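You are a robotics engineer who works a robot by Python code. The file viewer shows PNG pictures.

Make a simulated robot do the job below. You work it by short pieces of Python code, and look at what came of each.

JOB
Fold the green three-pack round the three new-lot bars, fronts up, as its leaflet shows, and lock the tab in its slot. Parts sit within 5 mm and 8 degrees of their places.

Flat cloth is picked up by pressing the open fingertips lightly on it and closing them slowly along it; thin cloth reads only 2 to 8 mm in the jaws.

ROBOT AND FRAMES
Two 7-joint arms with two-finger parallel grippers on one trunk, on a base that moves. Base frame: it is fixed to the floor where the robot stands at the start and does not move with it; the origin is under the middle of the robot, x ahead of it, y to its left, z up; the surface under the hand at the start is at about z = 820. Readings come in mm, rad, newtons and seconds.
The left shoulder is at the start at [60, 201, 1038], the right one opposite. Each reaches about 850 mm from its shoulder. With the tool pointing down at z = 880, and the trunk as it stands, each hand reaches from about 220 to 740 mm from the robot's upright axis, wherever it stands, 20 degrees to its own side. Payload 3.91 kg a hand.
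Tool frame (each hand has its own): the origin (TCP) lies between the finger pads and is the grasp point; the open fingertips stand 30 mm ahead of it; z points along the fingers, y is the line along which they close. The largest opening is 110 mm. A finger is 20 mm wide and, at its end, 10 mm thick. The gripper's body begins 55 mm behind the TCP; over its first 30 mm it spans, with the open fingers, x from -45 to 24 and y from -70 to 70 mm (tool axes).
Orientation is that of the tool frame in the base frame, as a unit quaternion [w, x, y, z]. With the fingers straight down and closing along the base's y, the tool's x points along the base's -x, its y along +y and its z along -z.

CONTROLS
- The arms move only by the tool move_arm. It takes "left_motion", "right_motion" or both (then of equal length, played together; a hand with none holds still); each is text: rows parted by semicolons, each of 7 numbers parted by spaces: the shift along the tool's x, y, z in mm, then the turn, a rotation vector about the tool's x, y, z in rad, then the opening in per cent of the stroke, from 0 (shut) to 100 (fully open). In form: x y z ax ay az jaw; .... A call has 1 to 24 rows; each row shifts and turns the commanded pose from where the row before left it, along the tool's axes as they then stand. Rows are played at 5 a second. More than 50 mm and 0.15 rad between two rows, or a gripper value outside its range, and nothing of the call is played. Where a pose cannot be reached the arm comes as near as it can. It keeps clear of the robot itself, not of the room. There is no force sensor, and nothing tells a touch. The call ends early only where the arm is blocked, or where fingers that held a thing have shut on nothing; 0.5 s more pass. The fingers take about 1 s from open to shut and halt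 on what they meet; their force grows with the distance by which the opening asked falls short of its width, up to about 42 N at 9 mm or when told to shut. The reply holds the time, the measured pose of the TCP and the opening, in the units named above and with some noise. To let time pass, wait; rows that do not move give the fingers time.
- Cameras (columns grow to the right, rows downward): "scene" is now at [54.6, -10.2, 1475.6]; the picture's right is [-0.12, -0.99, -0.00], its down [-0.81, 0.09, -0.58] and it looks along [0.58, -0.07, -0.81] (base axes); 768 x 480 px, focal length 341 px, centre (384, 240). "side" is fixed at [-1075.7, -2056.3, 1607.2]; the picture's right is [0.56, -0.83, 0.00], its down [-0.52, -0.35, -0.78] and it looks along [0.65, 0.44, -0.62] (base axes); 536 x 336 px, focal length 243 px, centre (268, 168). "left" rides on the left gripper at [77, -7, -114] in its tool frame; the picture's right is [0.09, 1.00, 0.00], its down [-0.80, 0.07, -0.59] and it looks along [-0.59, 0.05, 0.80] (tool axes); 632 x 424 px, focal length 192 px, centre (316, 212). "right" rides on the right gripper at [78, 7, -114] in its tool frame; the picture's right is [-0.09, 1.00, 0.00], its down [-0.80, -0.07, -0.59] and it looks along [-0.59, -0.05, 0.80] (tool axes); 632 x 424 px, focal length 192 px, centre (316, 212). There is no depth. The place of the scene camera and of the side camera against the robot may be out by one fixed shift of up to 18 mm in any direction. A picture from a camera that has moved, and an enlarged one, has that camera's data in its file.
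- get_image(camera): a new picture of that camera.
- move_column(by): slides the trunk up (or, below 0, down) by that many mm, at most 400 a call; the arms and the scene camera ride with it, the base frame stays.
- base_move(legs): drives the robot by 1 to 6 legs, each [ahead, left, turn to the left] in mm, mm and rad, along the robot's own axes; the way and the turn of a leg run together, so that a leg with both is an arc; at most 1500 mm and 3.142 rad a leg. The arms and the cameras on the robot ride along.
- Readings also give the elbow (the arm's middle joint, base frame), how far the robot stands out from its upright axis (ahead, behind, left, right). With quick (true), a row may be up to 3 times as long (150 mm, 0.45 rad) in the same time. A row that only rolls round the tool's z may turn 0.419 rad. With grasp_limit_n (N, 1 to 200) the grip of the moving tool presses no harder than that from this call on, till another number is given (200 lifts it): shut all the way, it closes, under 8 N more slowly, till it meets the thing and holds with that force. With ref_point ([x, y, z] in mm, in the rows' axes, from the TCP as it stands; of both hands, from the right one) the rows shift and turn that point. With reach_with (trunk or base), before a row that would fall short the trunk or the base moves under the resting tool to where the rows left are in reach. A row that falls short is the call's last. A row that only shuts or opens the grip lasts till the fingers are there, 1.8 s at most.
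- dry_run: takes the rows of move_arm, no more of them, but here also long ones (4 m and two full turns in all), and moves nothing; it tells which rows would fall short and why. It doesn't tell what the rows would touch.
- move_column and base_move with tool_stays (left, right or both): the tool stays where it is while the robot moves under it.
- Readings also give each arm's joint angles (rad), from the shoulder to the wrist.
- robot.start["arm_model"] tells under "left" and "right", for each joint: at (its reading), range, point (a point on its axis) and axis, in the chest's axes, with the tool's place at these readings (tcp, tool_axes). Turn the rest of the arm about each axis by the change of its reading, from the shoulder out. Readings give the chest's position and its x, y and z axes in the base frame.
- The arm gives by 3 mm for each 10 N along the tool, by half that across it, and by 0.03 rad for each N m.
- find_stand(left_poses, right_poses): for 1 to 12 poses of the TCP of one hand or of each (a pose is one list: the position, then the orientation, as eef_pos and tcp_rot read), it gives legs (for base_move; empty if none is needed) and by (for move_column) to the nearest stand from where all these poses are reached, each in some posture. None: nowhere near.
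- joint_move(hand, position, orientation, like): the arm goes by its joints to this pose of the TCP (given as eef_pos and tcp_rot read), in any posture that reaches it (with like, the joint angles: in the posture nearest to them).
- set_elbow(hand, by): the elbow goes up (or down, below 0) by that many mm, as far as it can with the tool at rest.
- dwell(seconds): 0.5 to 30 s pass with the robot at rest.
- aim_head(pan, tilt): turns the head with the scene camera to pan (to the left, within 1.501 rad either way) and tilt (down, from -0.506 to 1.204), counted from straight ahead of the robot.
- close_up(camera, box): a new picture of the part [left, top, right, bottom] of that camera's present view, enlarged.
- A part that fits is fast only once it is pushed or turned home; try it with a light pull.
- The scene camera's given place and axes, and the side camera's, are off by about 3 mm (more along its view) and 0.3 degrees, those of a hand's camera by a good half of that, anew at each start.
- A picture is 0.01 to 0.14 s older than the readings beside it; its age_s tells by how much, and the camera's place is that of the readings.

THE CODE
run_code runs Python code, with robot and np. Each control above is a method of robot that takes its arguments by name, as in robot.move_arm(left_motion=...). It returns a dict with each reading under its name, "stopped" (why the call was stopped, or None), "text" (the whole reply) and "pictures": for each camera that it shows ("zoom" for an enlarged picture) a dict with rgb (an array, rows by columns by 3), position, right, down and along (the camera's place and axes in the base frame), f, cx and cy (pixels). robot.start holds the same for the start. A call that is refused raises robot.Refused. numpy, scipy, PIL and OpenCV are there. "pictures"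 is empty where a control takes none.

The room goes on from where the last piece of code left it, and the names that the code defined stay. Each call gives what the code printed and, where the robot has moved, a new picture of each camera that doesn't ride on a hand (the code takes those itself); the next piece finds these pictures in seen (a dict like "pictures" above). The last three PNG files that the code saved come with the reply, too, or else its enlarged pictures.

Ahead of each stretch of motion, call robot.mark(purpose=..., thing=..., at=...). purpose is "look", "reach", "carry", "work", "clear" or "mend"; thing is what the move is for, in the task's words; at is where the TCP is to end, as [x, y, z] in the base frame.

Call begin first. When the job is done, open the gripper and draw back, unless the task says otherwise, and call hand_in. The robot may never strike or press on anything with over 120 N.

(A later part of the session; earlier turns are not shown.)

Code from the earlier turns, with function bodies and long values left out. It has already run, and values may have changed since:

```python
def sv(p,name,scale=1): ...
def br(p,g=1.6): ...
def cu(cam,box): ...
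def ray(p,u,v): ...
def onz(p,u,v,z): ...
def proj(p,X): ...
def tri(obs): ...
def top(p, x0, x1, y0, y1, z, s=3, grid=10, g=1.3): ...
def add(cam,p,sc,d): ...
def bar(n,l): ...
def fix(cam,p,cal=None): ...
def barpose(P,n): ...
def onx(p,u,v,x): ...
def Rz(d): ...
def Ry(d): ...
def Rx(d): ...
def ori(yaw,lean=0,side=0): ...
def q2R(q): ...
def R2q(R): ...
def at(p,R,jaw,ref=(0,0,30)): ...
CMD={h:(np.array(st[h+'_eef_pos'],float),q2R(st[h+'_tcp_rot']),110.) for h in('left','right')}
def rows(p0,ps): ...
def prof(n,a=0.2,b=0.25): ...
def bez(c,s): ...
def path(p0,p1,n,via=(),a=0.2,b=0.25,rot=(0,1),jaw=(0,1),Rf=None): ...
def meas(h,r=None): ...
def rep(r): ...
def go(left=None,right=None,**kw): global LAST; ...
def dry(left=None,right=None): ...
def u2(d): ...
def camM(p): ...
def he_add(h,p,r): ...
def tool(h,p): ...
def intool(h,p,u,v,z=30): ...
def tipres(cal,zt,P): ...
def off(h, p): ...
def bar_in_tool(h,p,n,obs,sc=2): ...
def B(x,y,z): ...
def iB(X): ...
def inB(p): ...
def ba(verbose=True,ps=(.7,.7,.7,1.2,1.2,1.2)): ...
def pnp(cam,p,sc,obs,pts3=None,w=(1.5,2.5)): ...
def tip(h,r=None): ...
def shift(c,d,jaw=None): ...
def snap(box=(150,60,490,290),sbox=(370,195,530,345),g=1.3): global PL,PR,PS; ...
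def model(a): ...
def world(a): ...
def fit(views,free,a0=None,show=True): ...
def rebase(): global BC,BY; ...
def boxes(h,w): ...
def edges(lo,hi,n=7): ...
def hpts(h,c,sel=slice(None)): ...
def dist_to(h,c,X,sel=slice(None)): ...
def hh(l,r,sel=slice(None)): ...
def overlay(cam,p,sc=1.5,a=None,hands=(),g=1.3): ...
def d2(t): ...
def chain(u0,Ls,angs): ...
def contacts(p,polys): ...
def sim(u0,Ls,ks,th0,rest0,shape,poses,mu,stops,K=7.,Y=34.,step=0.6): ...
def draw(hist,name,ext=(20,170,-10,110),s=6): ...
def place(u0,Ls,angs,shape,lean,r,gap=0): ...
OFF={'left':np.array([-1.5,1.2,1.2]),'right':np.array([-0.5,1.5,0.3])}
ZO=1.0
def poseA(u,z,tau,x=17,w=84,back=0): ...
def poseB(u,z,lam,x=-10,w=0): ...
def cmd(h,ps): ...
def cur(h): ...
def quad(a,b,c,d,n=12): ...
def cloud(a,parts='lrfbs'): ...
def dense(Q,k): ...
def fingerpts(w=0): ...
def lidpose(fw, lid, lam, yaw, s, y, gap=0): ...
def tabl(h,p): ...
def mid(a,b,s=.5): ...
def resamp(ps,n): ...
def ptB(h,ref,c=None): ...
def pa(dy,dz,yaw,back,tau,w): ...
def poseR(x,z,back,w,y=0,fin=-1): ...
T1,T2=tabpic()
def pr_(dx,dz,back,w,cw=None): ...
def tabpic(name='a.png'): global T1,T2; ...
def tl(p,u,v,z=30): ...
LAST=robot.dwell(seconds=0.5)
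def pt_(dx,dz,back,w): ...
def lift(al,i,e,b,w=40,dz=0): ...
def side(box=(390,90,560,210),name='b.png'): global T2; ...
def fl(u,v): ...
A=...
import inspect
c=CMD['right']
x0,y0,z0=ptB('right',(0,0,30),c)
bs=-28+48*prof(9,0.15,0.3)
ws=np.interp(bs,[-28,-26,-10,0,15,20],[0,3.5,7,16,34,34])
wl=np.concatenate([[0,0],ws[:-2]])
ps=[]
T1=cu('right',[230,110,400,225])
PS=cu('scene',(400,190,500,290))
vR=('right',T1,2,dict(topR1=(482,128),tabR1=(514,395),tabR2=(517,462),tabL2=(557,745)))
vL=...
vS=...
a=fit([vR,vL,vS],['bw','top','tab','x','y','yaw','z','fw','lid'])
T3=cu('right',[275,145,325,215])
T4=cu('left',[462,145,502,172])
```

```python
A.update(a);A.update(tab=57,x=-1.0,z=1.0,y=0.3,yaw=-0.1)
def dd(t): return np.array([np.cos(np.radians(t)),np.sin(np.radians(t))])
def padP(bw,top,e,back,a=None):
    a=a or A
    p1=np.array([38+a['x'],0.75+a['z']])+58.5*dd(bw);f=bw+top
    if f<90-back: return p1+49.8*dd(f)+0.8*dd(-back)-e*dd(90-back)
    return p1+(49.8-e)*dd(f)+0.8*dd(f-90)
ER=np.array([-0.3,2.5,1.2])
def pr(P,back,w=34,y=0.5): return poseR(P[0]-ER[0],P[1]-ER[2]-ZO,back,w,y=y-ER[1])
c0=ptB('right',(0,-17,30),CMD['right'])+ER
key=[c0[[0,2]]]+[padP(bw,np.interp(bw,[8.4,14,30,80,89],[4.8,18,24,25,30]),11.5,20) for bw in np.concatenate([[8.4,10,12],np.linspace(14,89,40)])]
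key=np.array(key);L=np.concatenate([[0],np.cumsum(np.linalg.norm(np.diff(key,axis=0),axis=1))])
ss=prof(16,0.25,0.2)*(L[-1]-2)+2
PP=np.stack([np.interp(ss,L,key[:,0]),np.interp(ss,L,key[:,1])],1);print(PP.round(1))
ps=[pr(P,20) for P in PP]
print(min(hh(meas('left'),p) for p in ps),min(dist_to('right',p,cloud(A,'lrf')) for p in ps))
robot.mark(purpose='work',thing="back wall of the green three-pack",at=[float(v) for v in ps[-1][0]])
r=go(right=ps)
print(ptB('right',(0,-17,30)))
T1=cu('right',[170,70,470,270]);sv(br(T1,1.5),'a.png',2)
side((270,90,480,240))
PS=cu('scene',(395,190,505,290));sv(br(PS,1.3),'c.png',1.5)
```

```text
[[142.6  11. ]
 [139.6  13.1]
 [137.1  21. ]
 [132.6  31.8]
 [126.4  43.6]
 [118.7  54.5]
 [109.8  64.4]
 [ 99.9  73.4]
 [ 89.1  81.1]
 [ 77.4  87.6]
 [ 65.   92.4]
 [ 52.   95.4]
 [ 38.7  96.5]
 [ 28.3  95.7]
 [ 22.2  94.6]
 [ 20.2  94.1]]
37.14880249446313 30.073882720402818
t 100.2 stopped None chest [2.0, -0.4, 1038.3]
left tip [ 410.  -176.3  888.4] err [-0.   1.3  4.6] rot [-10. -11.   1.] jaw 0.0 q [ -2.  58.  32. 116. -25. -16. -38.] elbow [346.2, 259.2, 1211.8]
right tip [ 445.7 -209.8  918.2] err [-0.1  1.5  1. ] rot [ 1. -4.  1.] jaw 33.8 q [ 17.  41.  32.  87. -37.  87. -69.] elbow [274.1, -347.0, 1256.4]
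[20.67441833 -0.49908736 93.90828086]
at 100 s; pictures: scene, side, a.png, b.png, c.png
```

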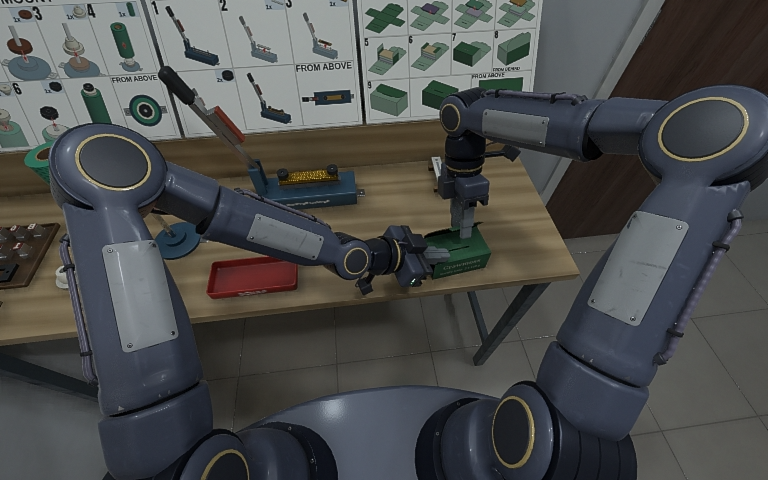

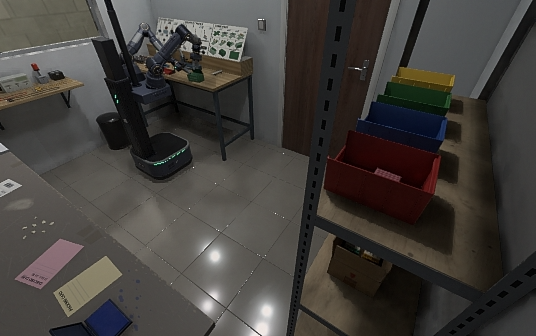

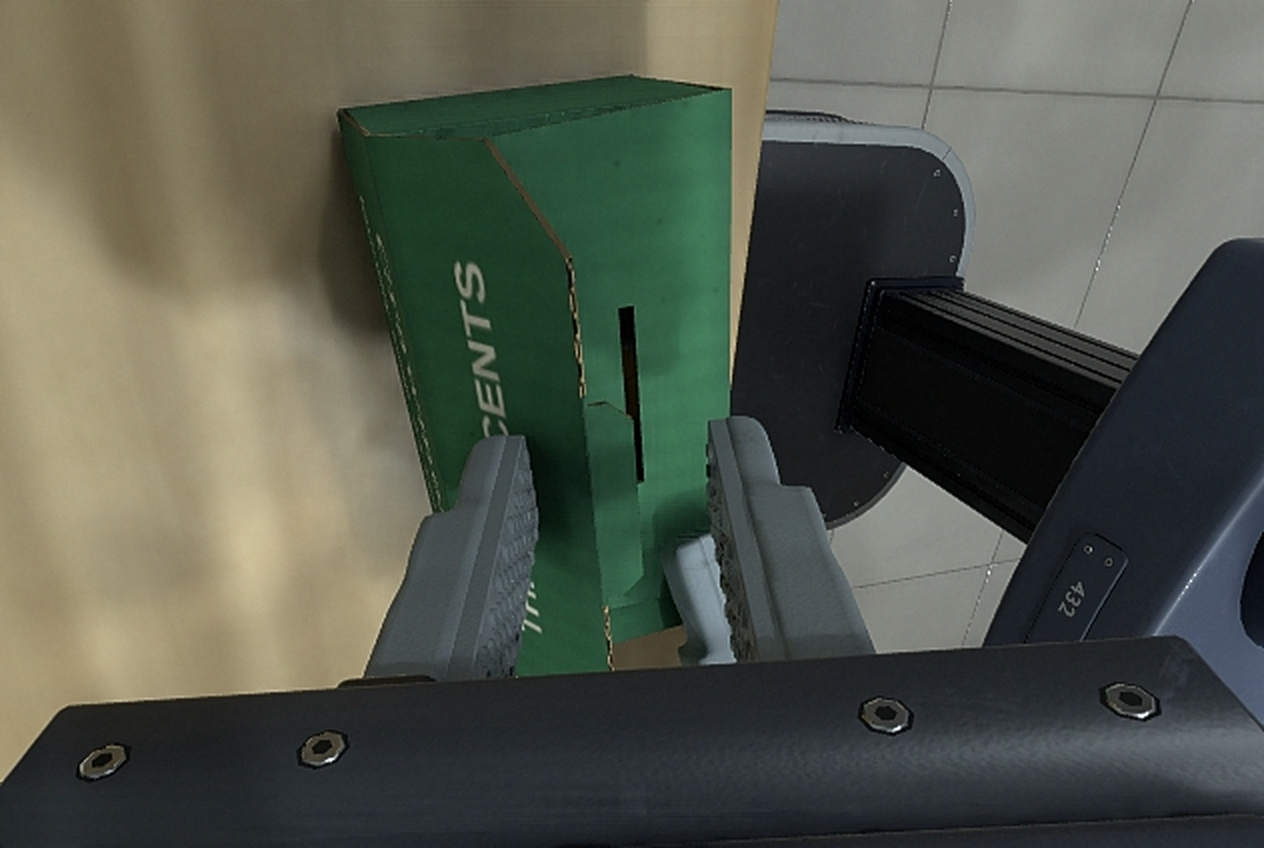

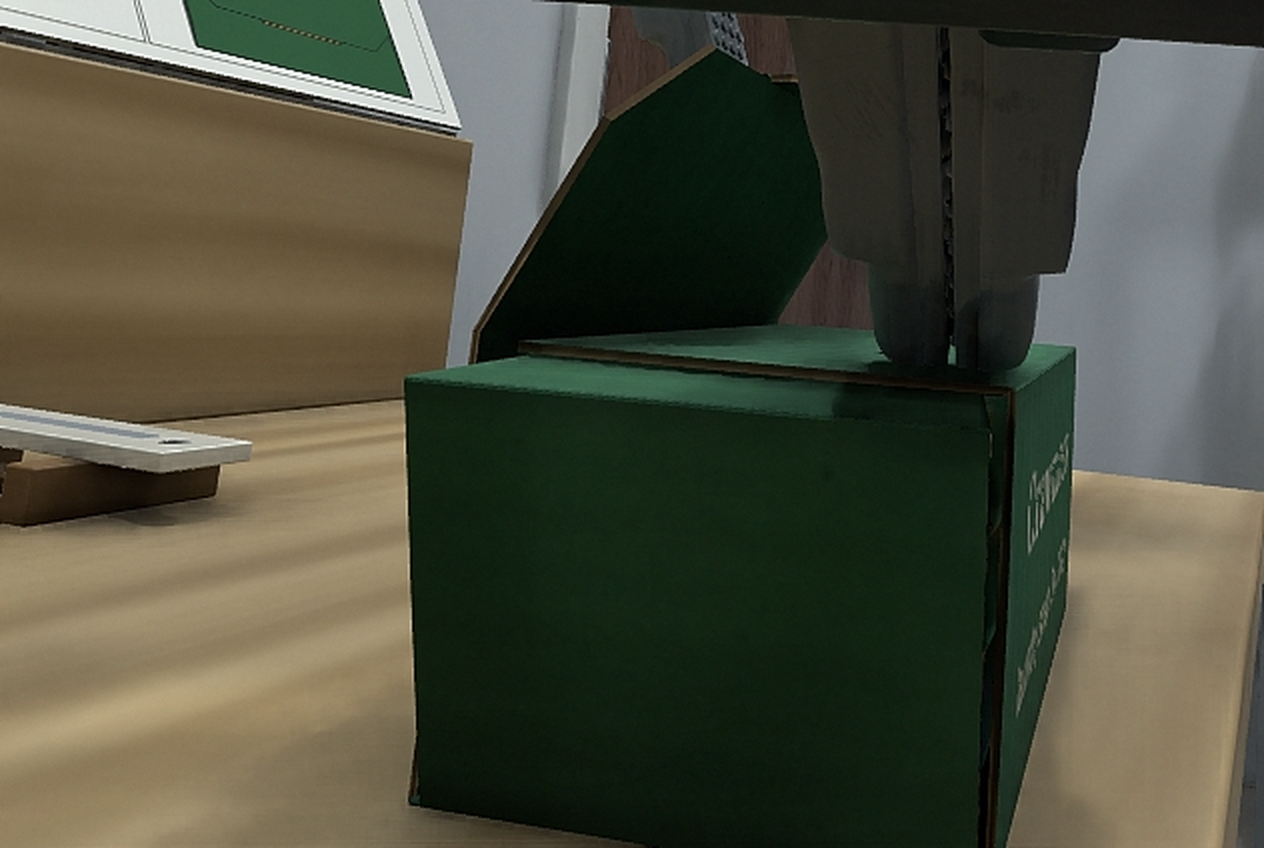

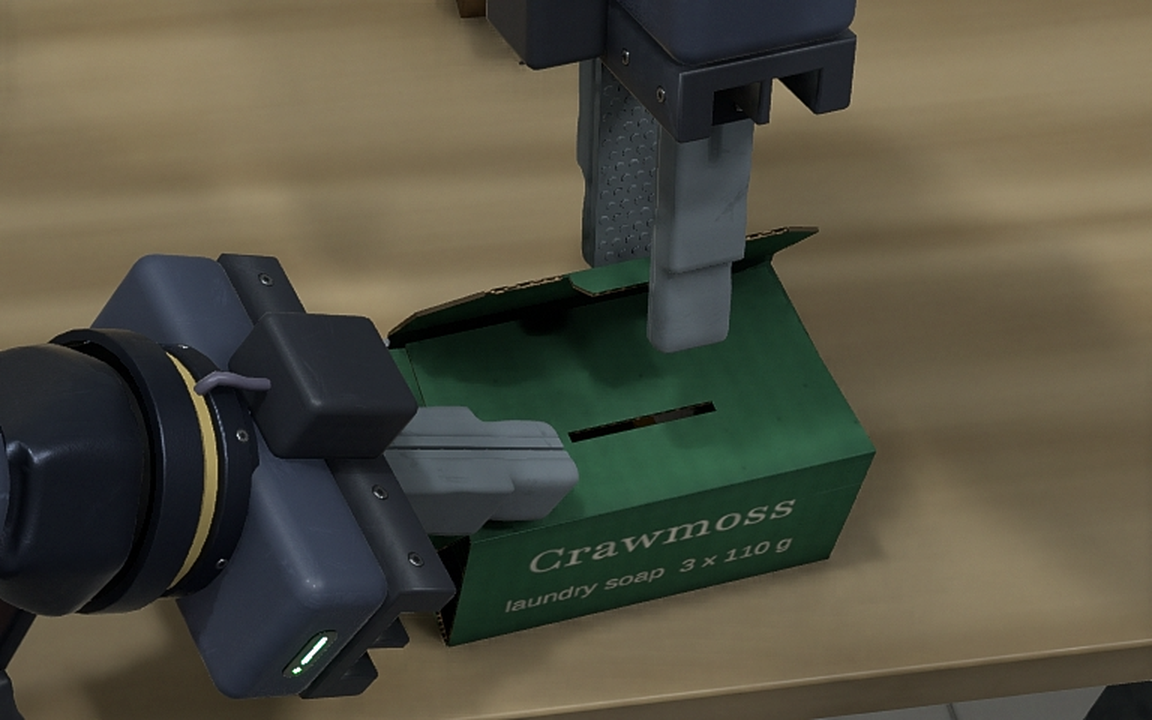

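```python
vR=('right',T1,2,dict(bw0R=(341,110),bw1R=(367,135),topR0=(488,141),topR1=(569,258),tabR1=(608,403),tabR2=(632,420),tabL2=(643,577),slotR=(626,307),fw1R=(729,89),fw0R=(631,76)))
vL=('left',T2,2,{k:fl(*v) for k,v in dict(topL0=(605,119),topL1=(713,48),bw1L=(477,331),bw0L=(412,800),lid_L=(520,347),fw1L=(1010,392),fw1R=(1075,348)).items()})
vS=('scene',PS,1.5,dict(topL1=(488,292),topR1=(795,228),topR0=(817,230),bw1L=(389,335),slotL=(571,437),slotR=(715,406),fw1R=(875,451),fw0R=(829,556),fw0L=(451,645),tabL2=(589,294)))
A.update(bw=89,top=30)
a=fit([vR,vL,vS],['bw','top','tab','x','y','yaw','z','fw','lid'])
aR=fit([vR],['bw','top','tab','x','y','yaw','z','fw'],a)
aL=fit([vL],['bw','top','x','y','yaw','z'],a)
def rel(h,p,aa,ref):
    t,Rm=tool(h,p);return (iB(t+Rm@np.array(ref,float))-np.array([aa['x'],aa['y'],aa['z']]))@Rz(aa['yaw'])
P=rel('right',T1,aR,(0,-16.9,30));m=model(aR);d=(P-m['bw1L'])[[0,2]];f=aR['bw']+aR['top']
print('pad',P.round(1),'s',d@dd(f),'n',d@dd(f-90))
print('left corner',rel('left',T2,aL,(10,10,30)).round(1),rel('left',T2,aL,(-10,10,30)).round(1),rel('left',T2,aL,(10,16,5)).round(1),'slot',model(a)['slotAL'].round(1),model(a)['slotBL'].round(1))
sv(overlay('right',T1,2,aR,hands=('left','right')),'a.png');sv(overlay('left',T2,2,aL,hands=('left',))[::-1,::-1].copy(),'b.png')
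```

```text
rms 0.97 bw=91.0(0.4) top=26.3(0.7) tab=54.4(4.6) x=-1.8(0.7) y=-0.7(0.6) yaw=-0.5(0.2) z=1.4(0.7) fw=91.3(0.3) lid=88.4(0.5)
rms 0.5 bw=91.0(0.7) top=27.3(1.4) tab=35.4(10.3) x=-1.2(1.1) y=0.2(0.9) yaw=-0.4(0.3) z=-0.9(1.4) fw=90.4(0.7)
rms 0.9 bw=90.8(0.4) top=26.1(0.9) x=-3.1(0.9) y=-1.9(1.0) yaw=-0.6(0.3) z=2.1(0.9)
pad [22.5 -3.2 94.2] s 37.591534656074614 n 3.8724679453972994
left corner [-14.4  44.9  58.8] [-13.4  35.2  76.3] [-11.2  67.3  71.2] slot [-12.1  22.2  57.9] [-8.6 22.2 57.9]
at 100 s; pictures: a.png, b.png
```

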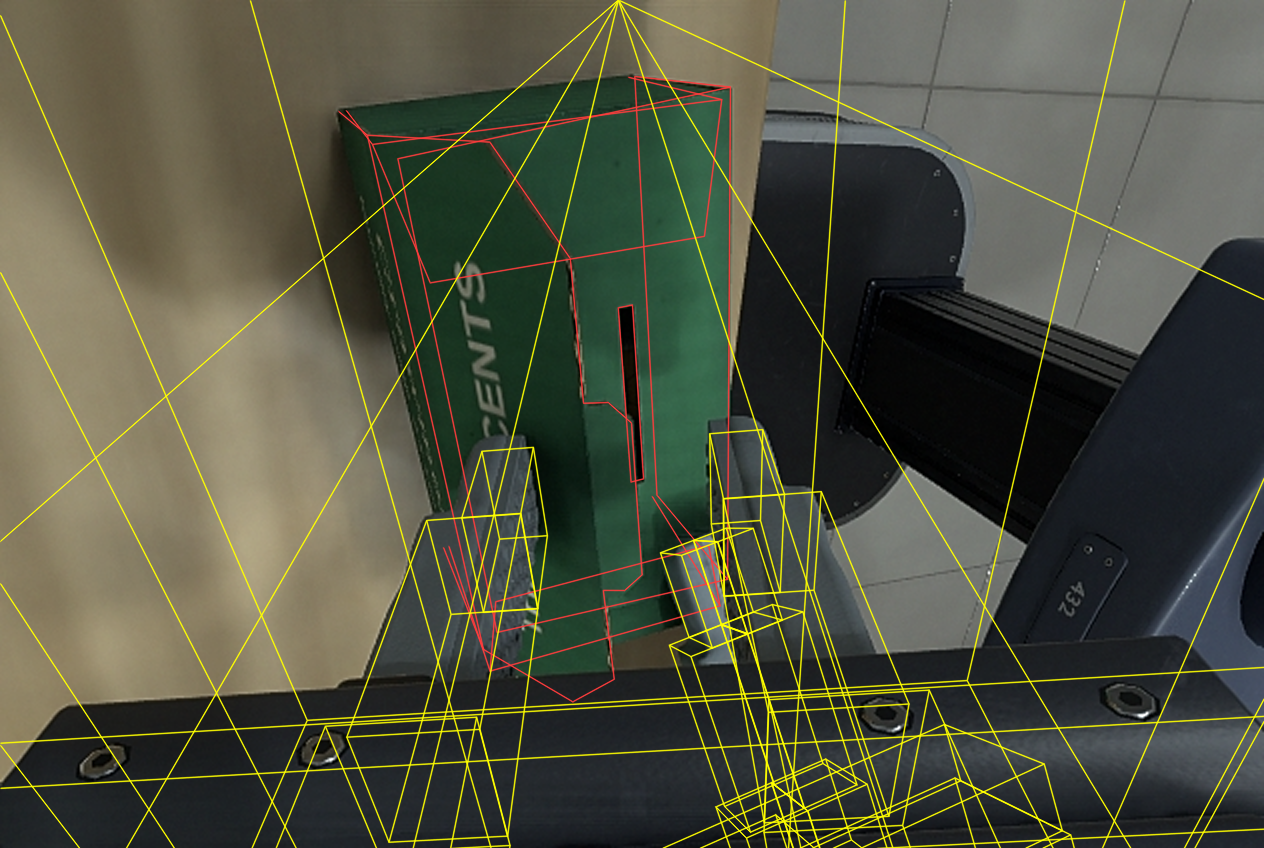

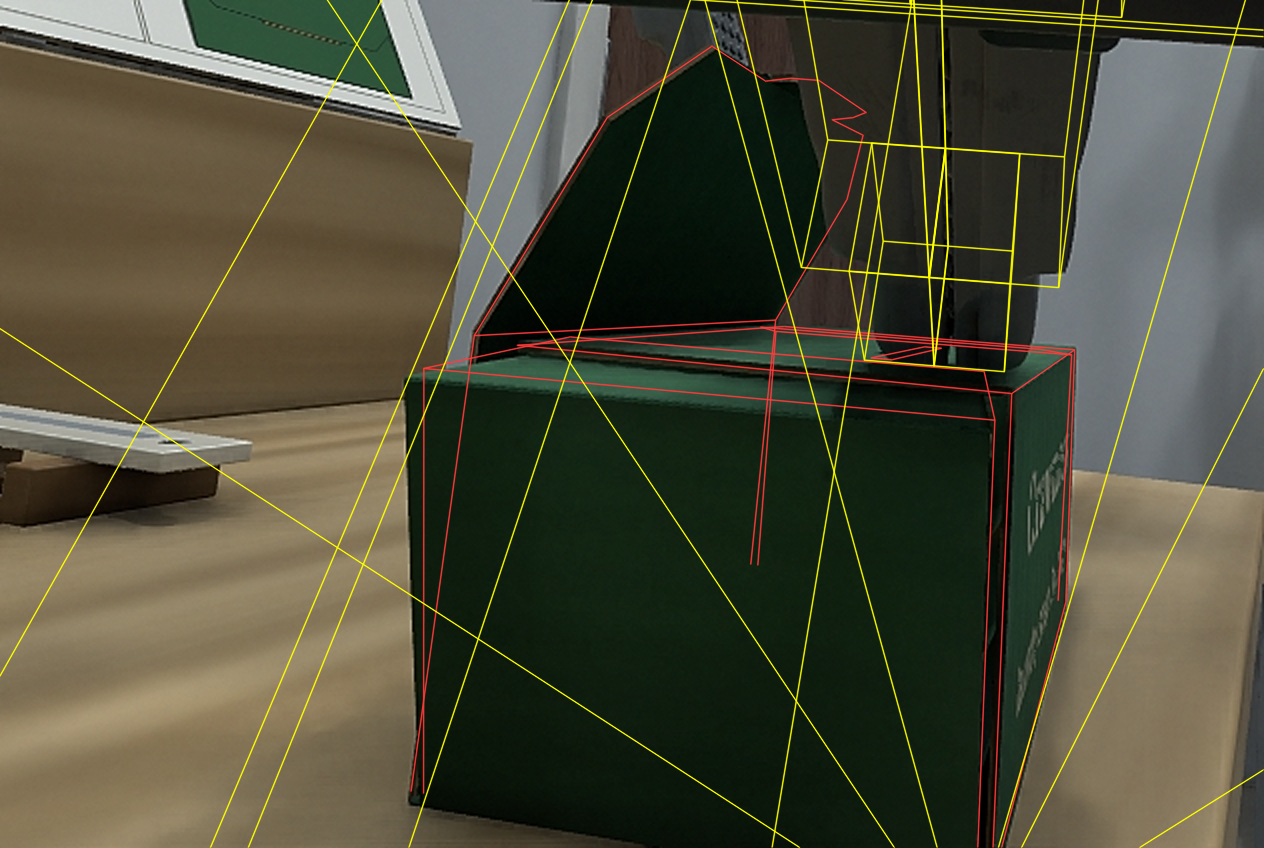

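```python
A.update(a);A['tab']=55
C0=np.array([37.6,2.6])  # back base crease as the right hand's readings see it
def padF(bw,f,s=36.5,n=0.75): return C0+58.5*dd(bw)+s*dd(f)+n*dd(f-90)
print(padF(91,117.3))
ER=np.array([0.1,1.5,1.2])
fs=117.3+(165-117.3)*prof(8,0.25,0.3)
ps=[pr(padF(np.interp(f,[117,148,165],[91,90.5,85.5]),f),np.interp(f,[117,163],[20,5]),y=-0.5) for f in fs]
print([ptB('right',(0,-17,30),p).round(1) for p in ps])
print(min(hh(meas('left'),p) for p in ps))
robot.mark(purpose='work',thing="top flap of the green three-pack",at=[float(v) for v in ps[-1][0]])
r=go(right=ps)
print(ptB('right',(0,-17,30)))
def three():
    global T1,T2,PS
    T1=cu('right',[190,70,430,230]);sv(br(T1,1.5),'a.png',2)
    side((270,90,480,240))
    PS=cu('scene',(410,215,500,285));sv(br(PS,1.4),'c.png',1.5)
three()
```

```text
[20.50478841 93.86960632]
[array([19.3, -2. , 92.1]), array([16. , -2. , 90.1]), array([12.1, -2. , 86.8]), array([ 8.7, -2. , 83. ]), array([ 6.4, -2. , 78.8]), array([ 6.4, -2. , 74.1]), array([ 6.8, -2. , 71. ]), array([ 7. , -2. , 69.9])]
24.038311603009525
t 102.2 stopped None chest [2.2, -0.5, 1037.6]
left tip [ 409.9 -176.4  888.4] err [-0.1  1.2  4.6] rot [-10. -11.   1.] jaw 0.0 q [ -2.  58.  32. 116. -26. -16. -38.] elbow [343.0, 255.5, 1210.0]
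right tip [ 430.5 -212.9  890.3] err [-0.9  0.5  0.4] rot [5. 5. 1.] jaw 33.6 q [ 22.  32.  34. 104. -42.  64. -65.] elbow [229.4, -362.6, 1285.0]
[ 6.10939968 -1.21354227 70.25834188]
at 102 s; pictures: scene, side, a.png, b.png, c.png
```

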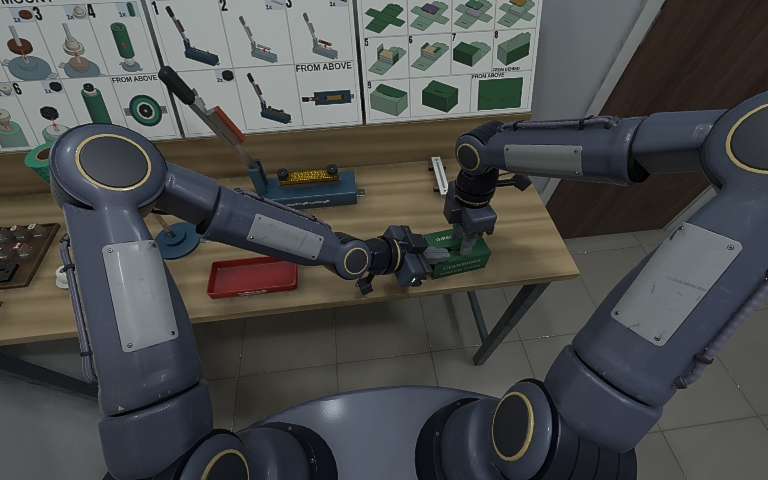

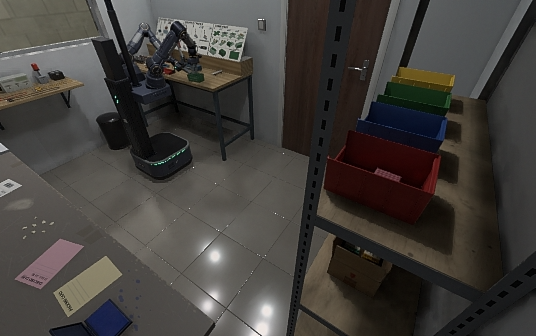

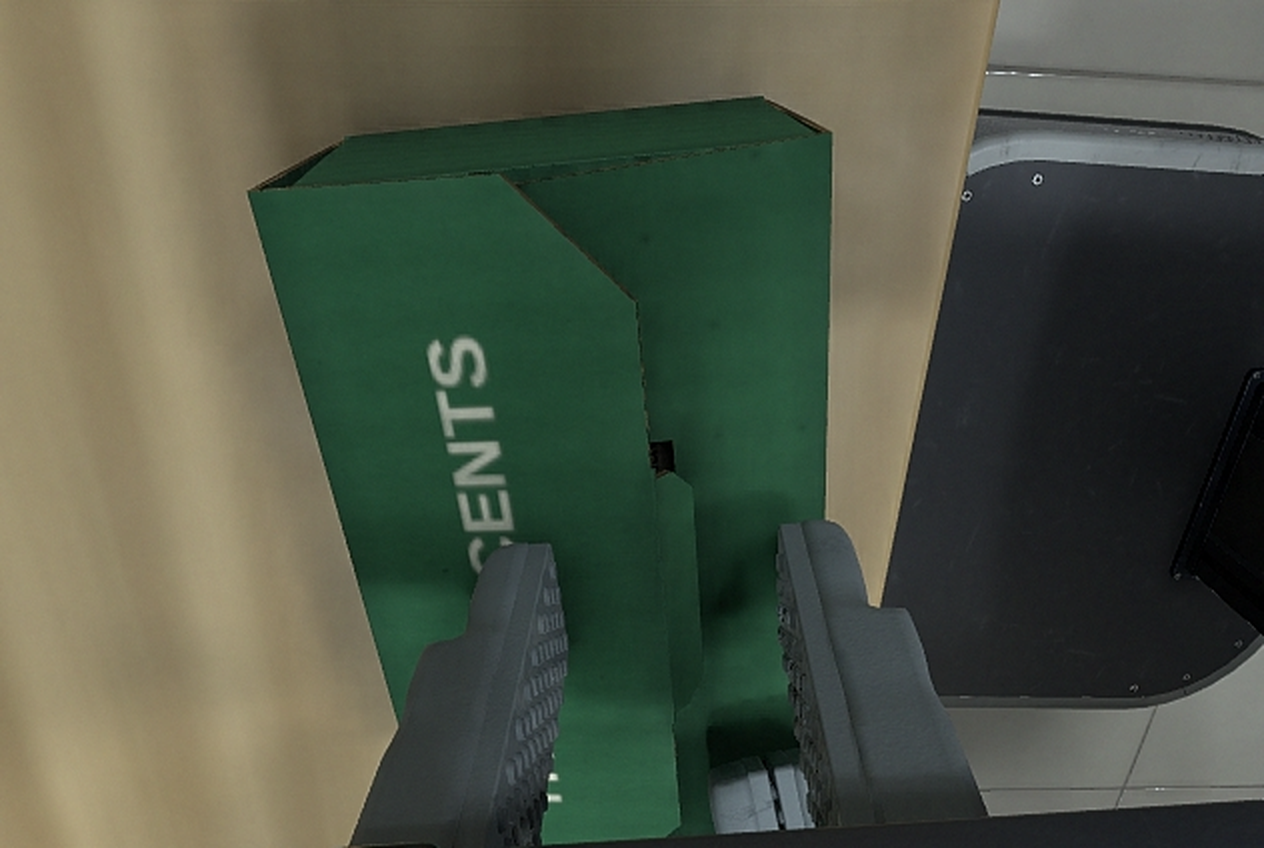

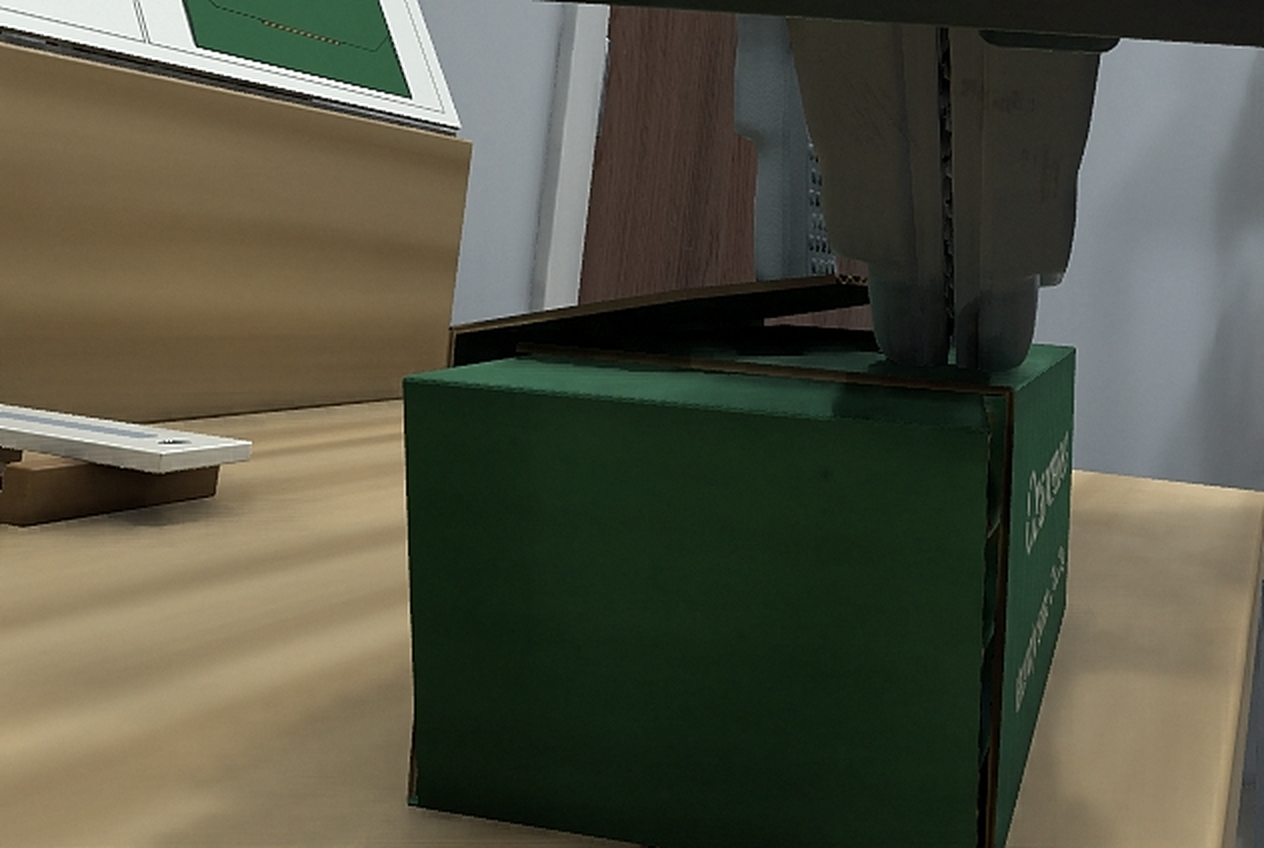

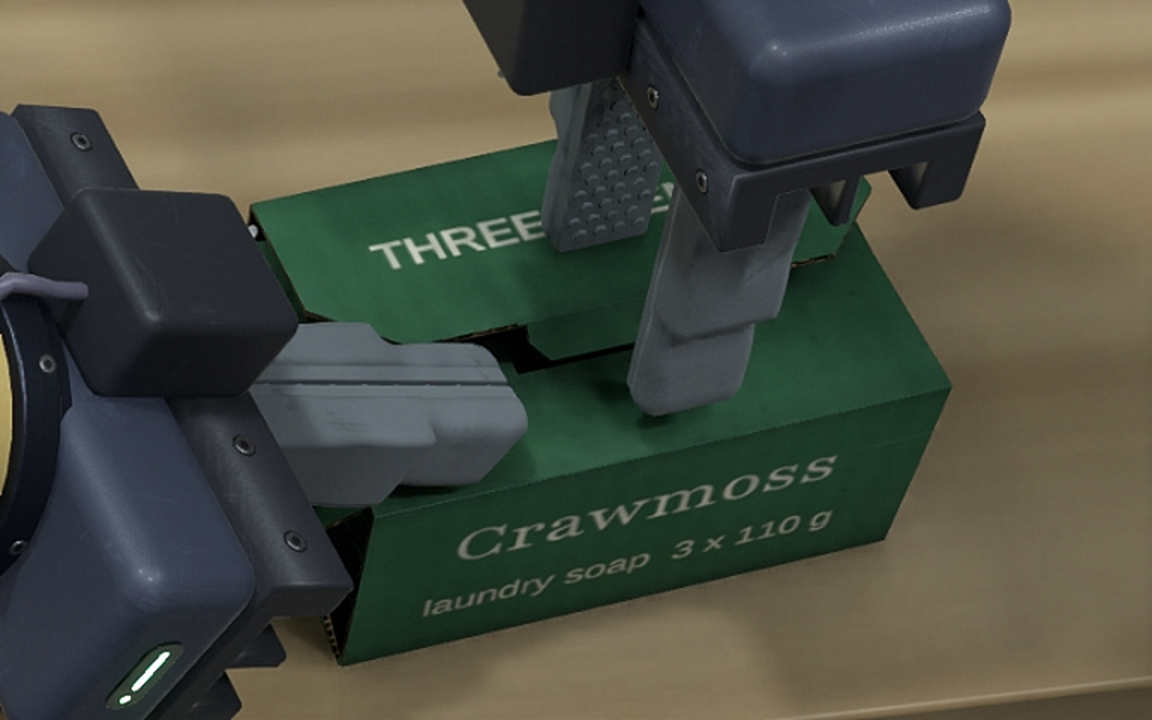

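```python
vR=('right',T1,2,dict(bw0R=(342,140),bw1R=(252,192),topR0=(502,173),topR1=(636,298),tabR1=(672,473),tabR2=(690,487),slotAR=(674,440),fw1R=(828,132),fw0R=(761,98)))
vL=('left',T2,2,{k:fl(*v) for k,v in dict(topL0=(678,294),topL1=(836,280),bw1L=(452,331),bw0L=(412,800),lid_L=(520,347),fw1L=(1010,392),fw1R=(1075,348)).items()})
vS=('scene',PS,1.5,dict(topL0=(305,313),topR1=(834,255),topR0=(870,190),bw1L=(252,207),slotAL=(518,374),fw1R=(951,387),fw0R=(884,540),fw0L=(339,664),tabL2=(550,360),tabL1=(527,343)))
A.update(bw=87,top=78)
a=fit([vR,vL,vS],['bw','top','tab','x','y','yaw','z','fw','lid'])
m=model(a);print({k:m[k].round(1) for k in('tabL0','tabL2','slotAL','slotBL','bw1L')},iB(T1['position']))
def tabzoom():
    global T3,T4
    T3=cu('right',[275,140,380,210]);sv(br(T3,2.0),'a.png',2)
    T4=cu('scene',(432,232,482,264));sv(br(T4,2.0),'c.png',1.5)
tabzoom()
```

```text
rms 1.04 bw=87.3(0.3) top=79.8(0.5) tab=52.3(3.5) x=-2.0(0.7) y=-0.3(0.7) yaw=-0.5(0.1) z=0.9(0.7) fw=91.1(0.3) lid=88.6(0.4)
{'tabL0': array([-7.8, 20.7, 70.2]), 'tabL2': array([-14.3,  16.7,  64.9]), 'slotAL': array([-12.3,  22.2,  57.8]), 'slotBL': array([-8.8, 22.2, 57.9]), 'bw1L': array([40.7, 61.8, 59.2])} [ -4.42620037 -80.33748485 214.58964172]
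at 102 s; pictures: a.png, c.png
```

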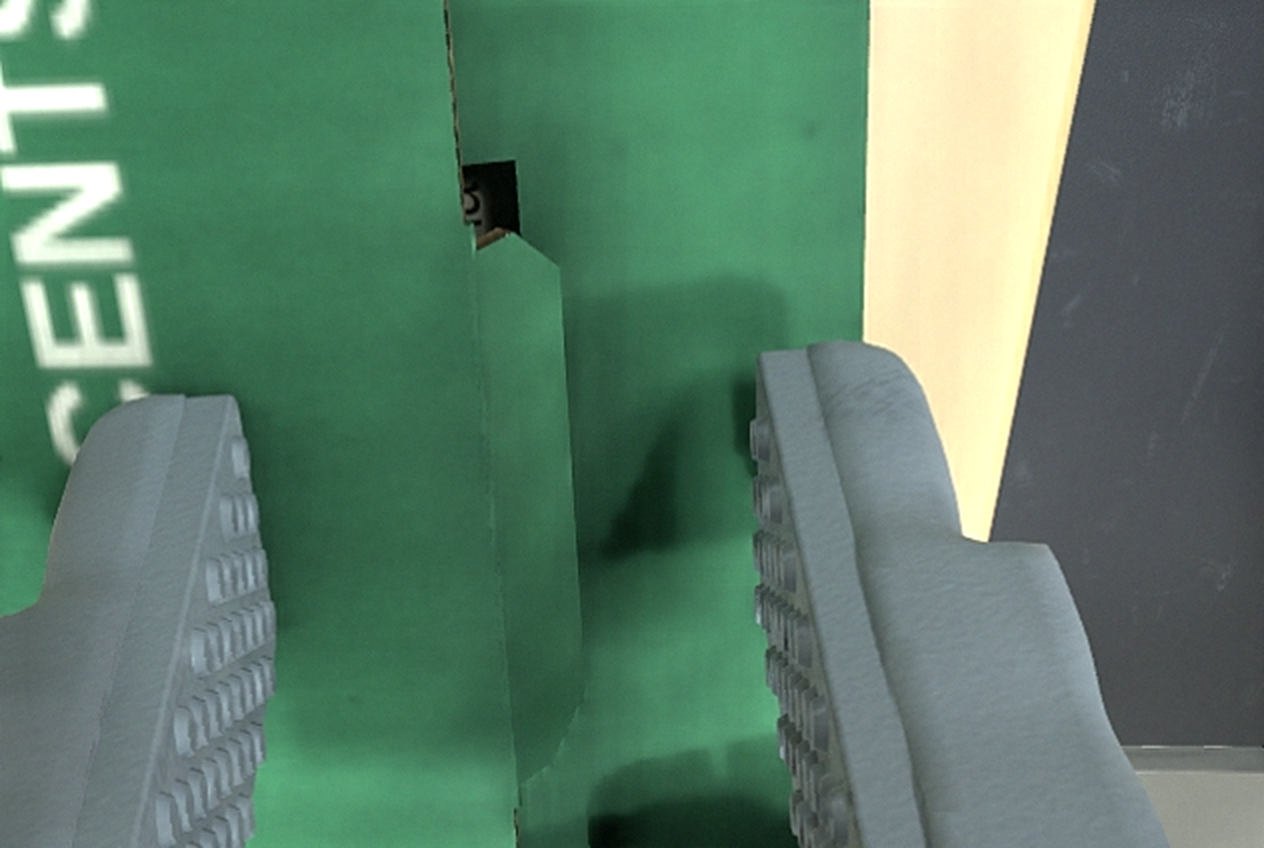

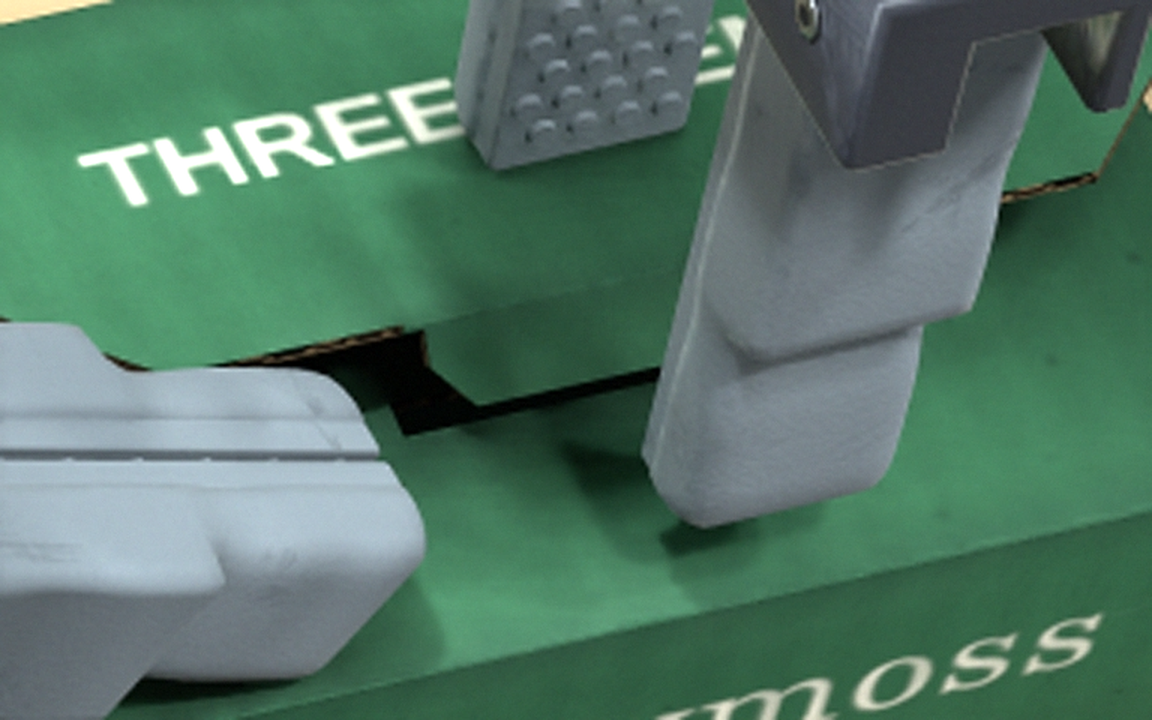

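```python
c=CMD['right'];ps=[shift(c,[2,0,-1.0]),shift(c,[4,0,-2.4]),shift(c,[4.6,0,-3.6])]
robot.mark(purpose='work',thing="tab of the green three-pack",at=[float(v) for v in ps[-1][0]])
r=go(right=ps);print(ptB('right',(0,-17,30)))
tabzoom();side((270,90,480,240))
```

```text
t 103.4 stopped None chest [2.2, -0.5, 1037.6]
left tip [ 409.9 -176.3  888.4] err [-0.1  1.3  4.6] rot [-10. -11.   1.] jaw 0.0 q [ -2.  58.  32. 116. -25. -16. -38.] elbow [343.0, 255.5, 1210.0]
right tip [ 435.4 -209.9  887.4] err [-0.5  2.8  1.1] rot [4. 4. 1.] jaw 34.0 q [ 22.  33.  33. 103. -42.  64. -65.] elbow [230.6, -364.2, 1279.1]
[11.44371934  0.97374259 67.37659813]
at 103 s; pictures: scene, side, a.png, c.png, b.png
```

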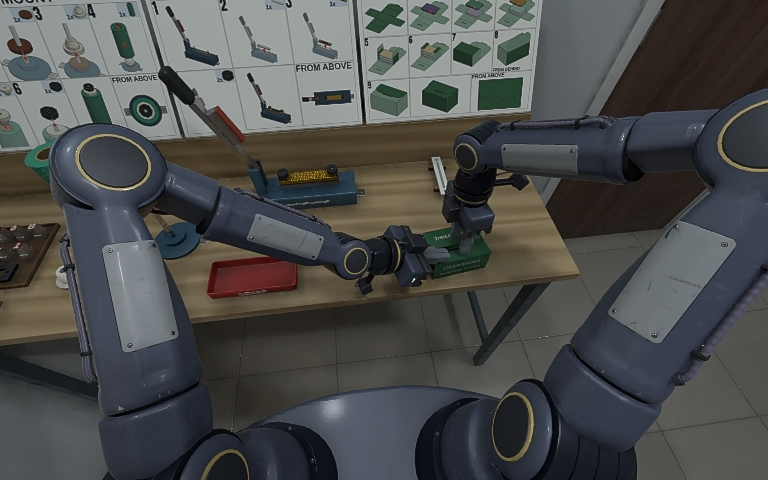

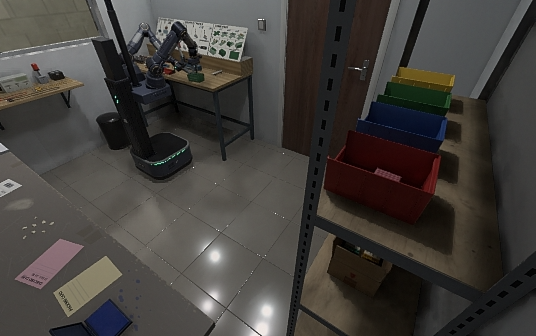

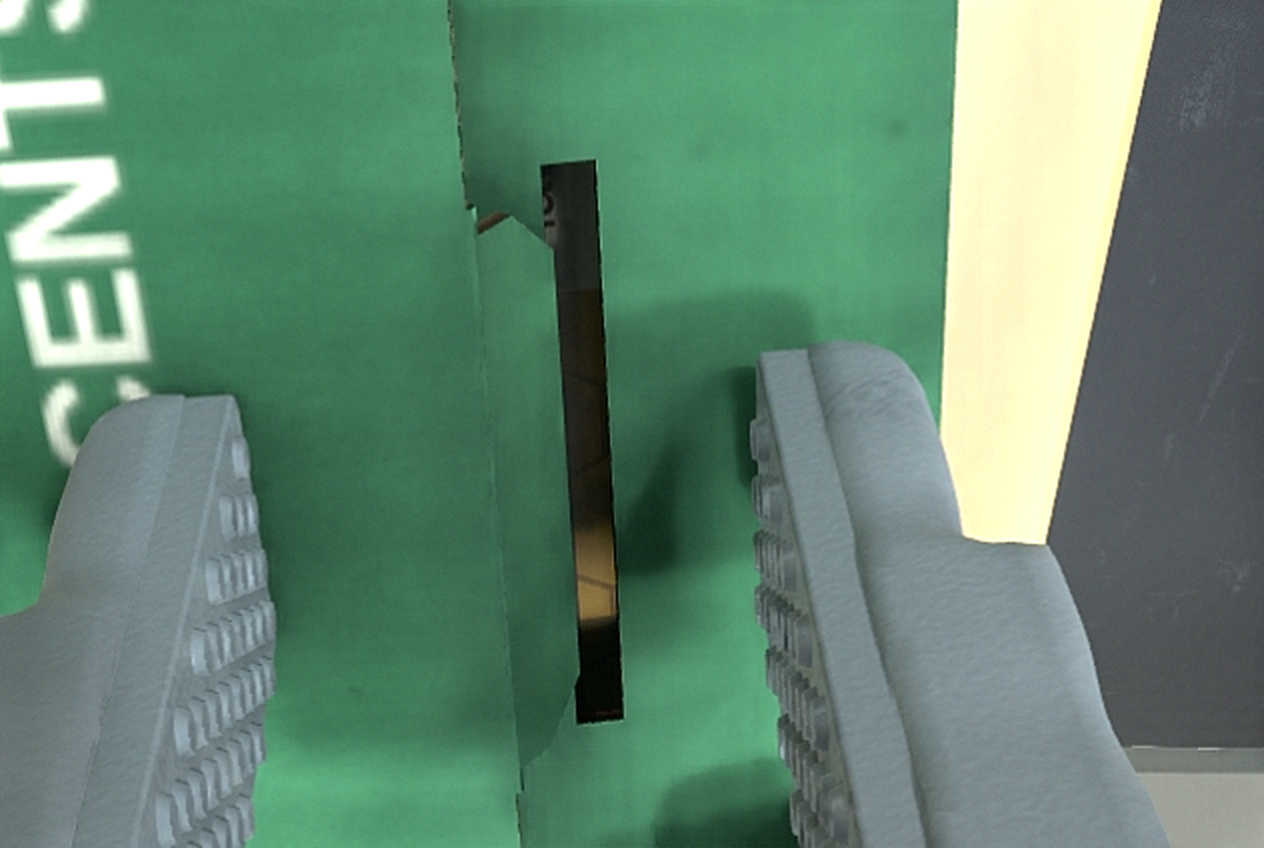

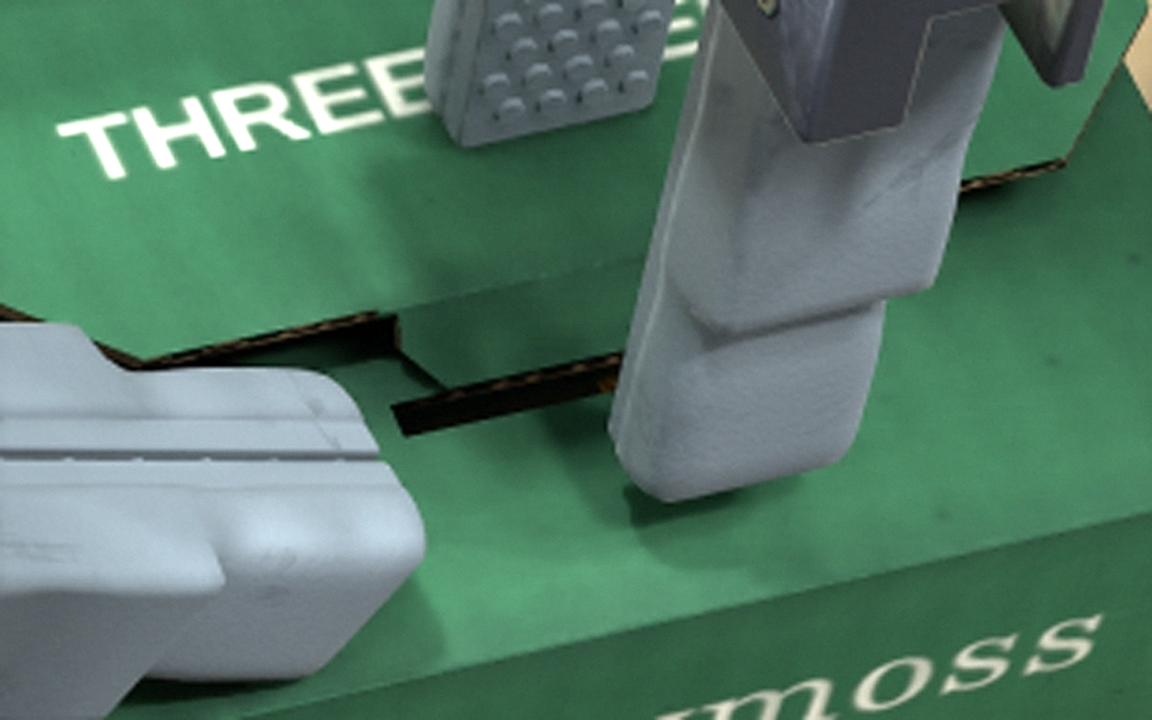

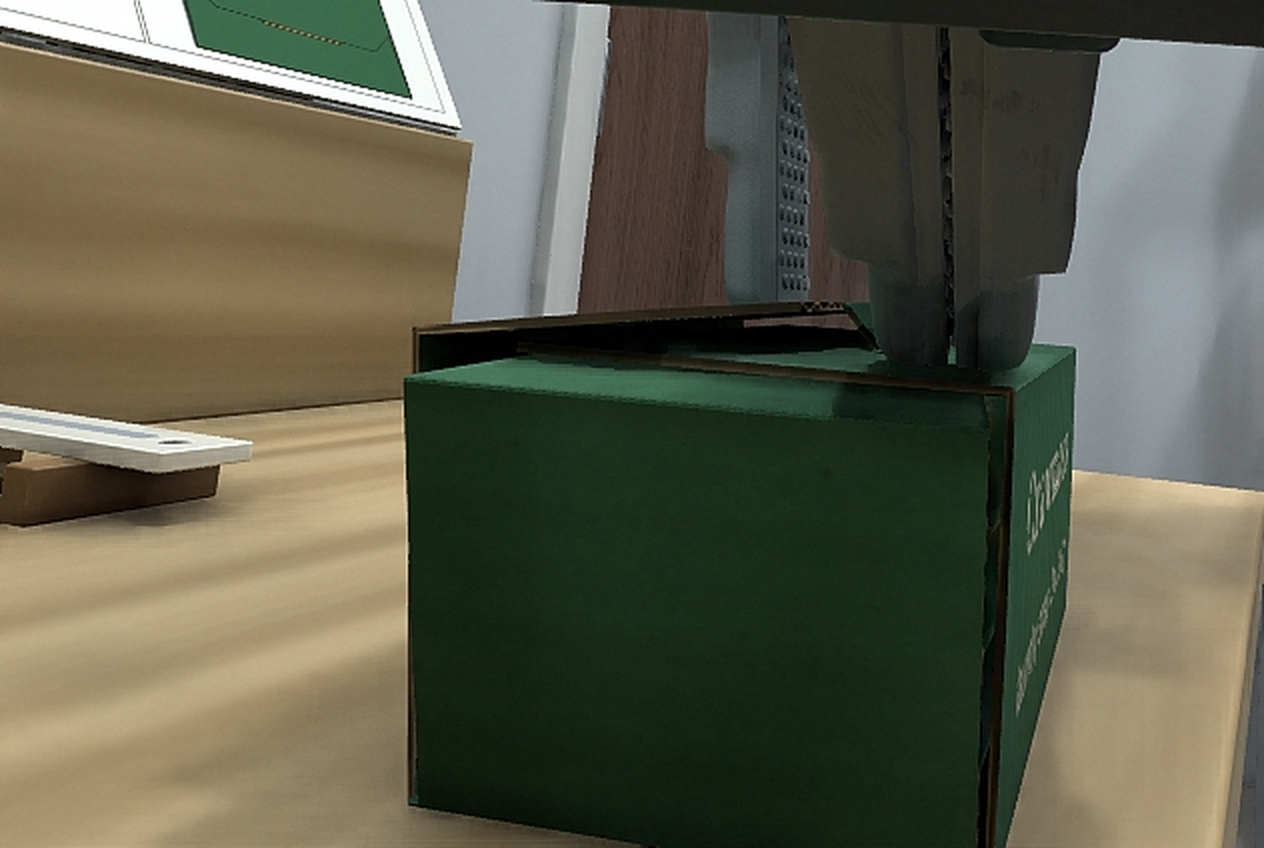

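```python
c=CMD['right'];cI=c;ps=[shift(c,[-1.5,0.5,0]),shift(c,[-3,1,-0.7]),shift(c,[-4.5,1,-2.2])]
robot.mark(purpose='work',thing="tab of the green three-pack",at=[float(v) for v in ps[-1][0]])
r=go(right=ps);print(ptB('right',(0,-17,30)))
tabzoom();side((270,90,480,240))
```

```text
t 104.2 stopped None chest [2.2, -0.5, 1037.6]
left tip [ 409.9 -176.3  888.4] err [-0.1  1.3  4.6] rot [-10. -11.   1.] jaw 0.0 q [ -2.  58.  32. 116. -25. -16. -38.] elbow [343.0, 255.5, 1210.0]
right tip [ 431.7 -211.4  885.6] err [0.3 0.9 1.5] rot [7. 1. 1.] jaw 34.1 q [ 22.  33.  33. 104. -42.  64. -65.] elbow [229.2, -360.0, 1282.6]
[7.54229676e+00 3.97938776e-02 6.56202687e+01]
at 104 s; pictures: scene, side, a.png, c.png, b.png
```

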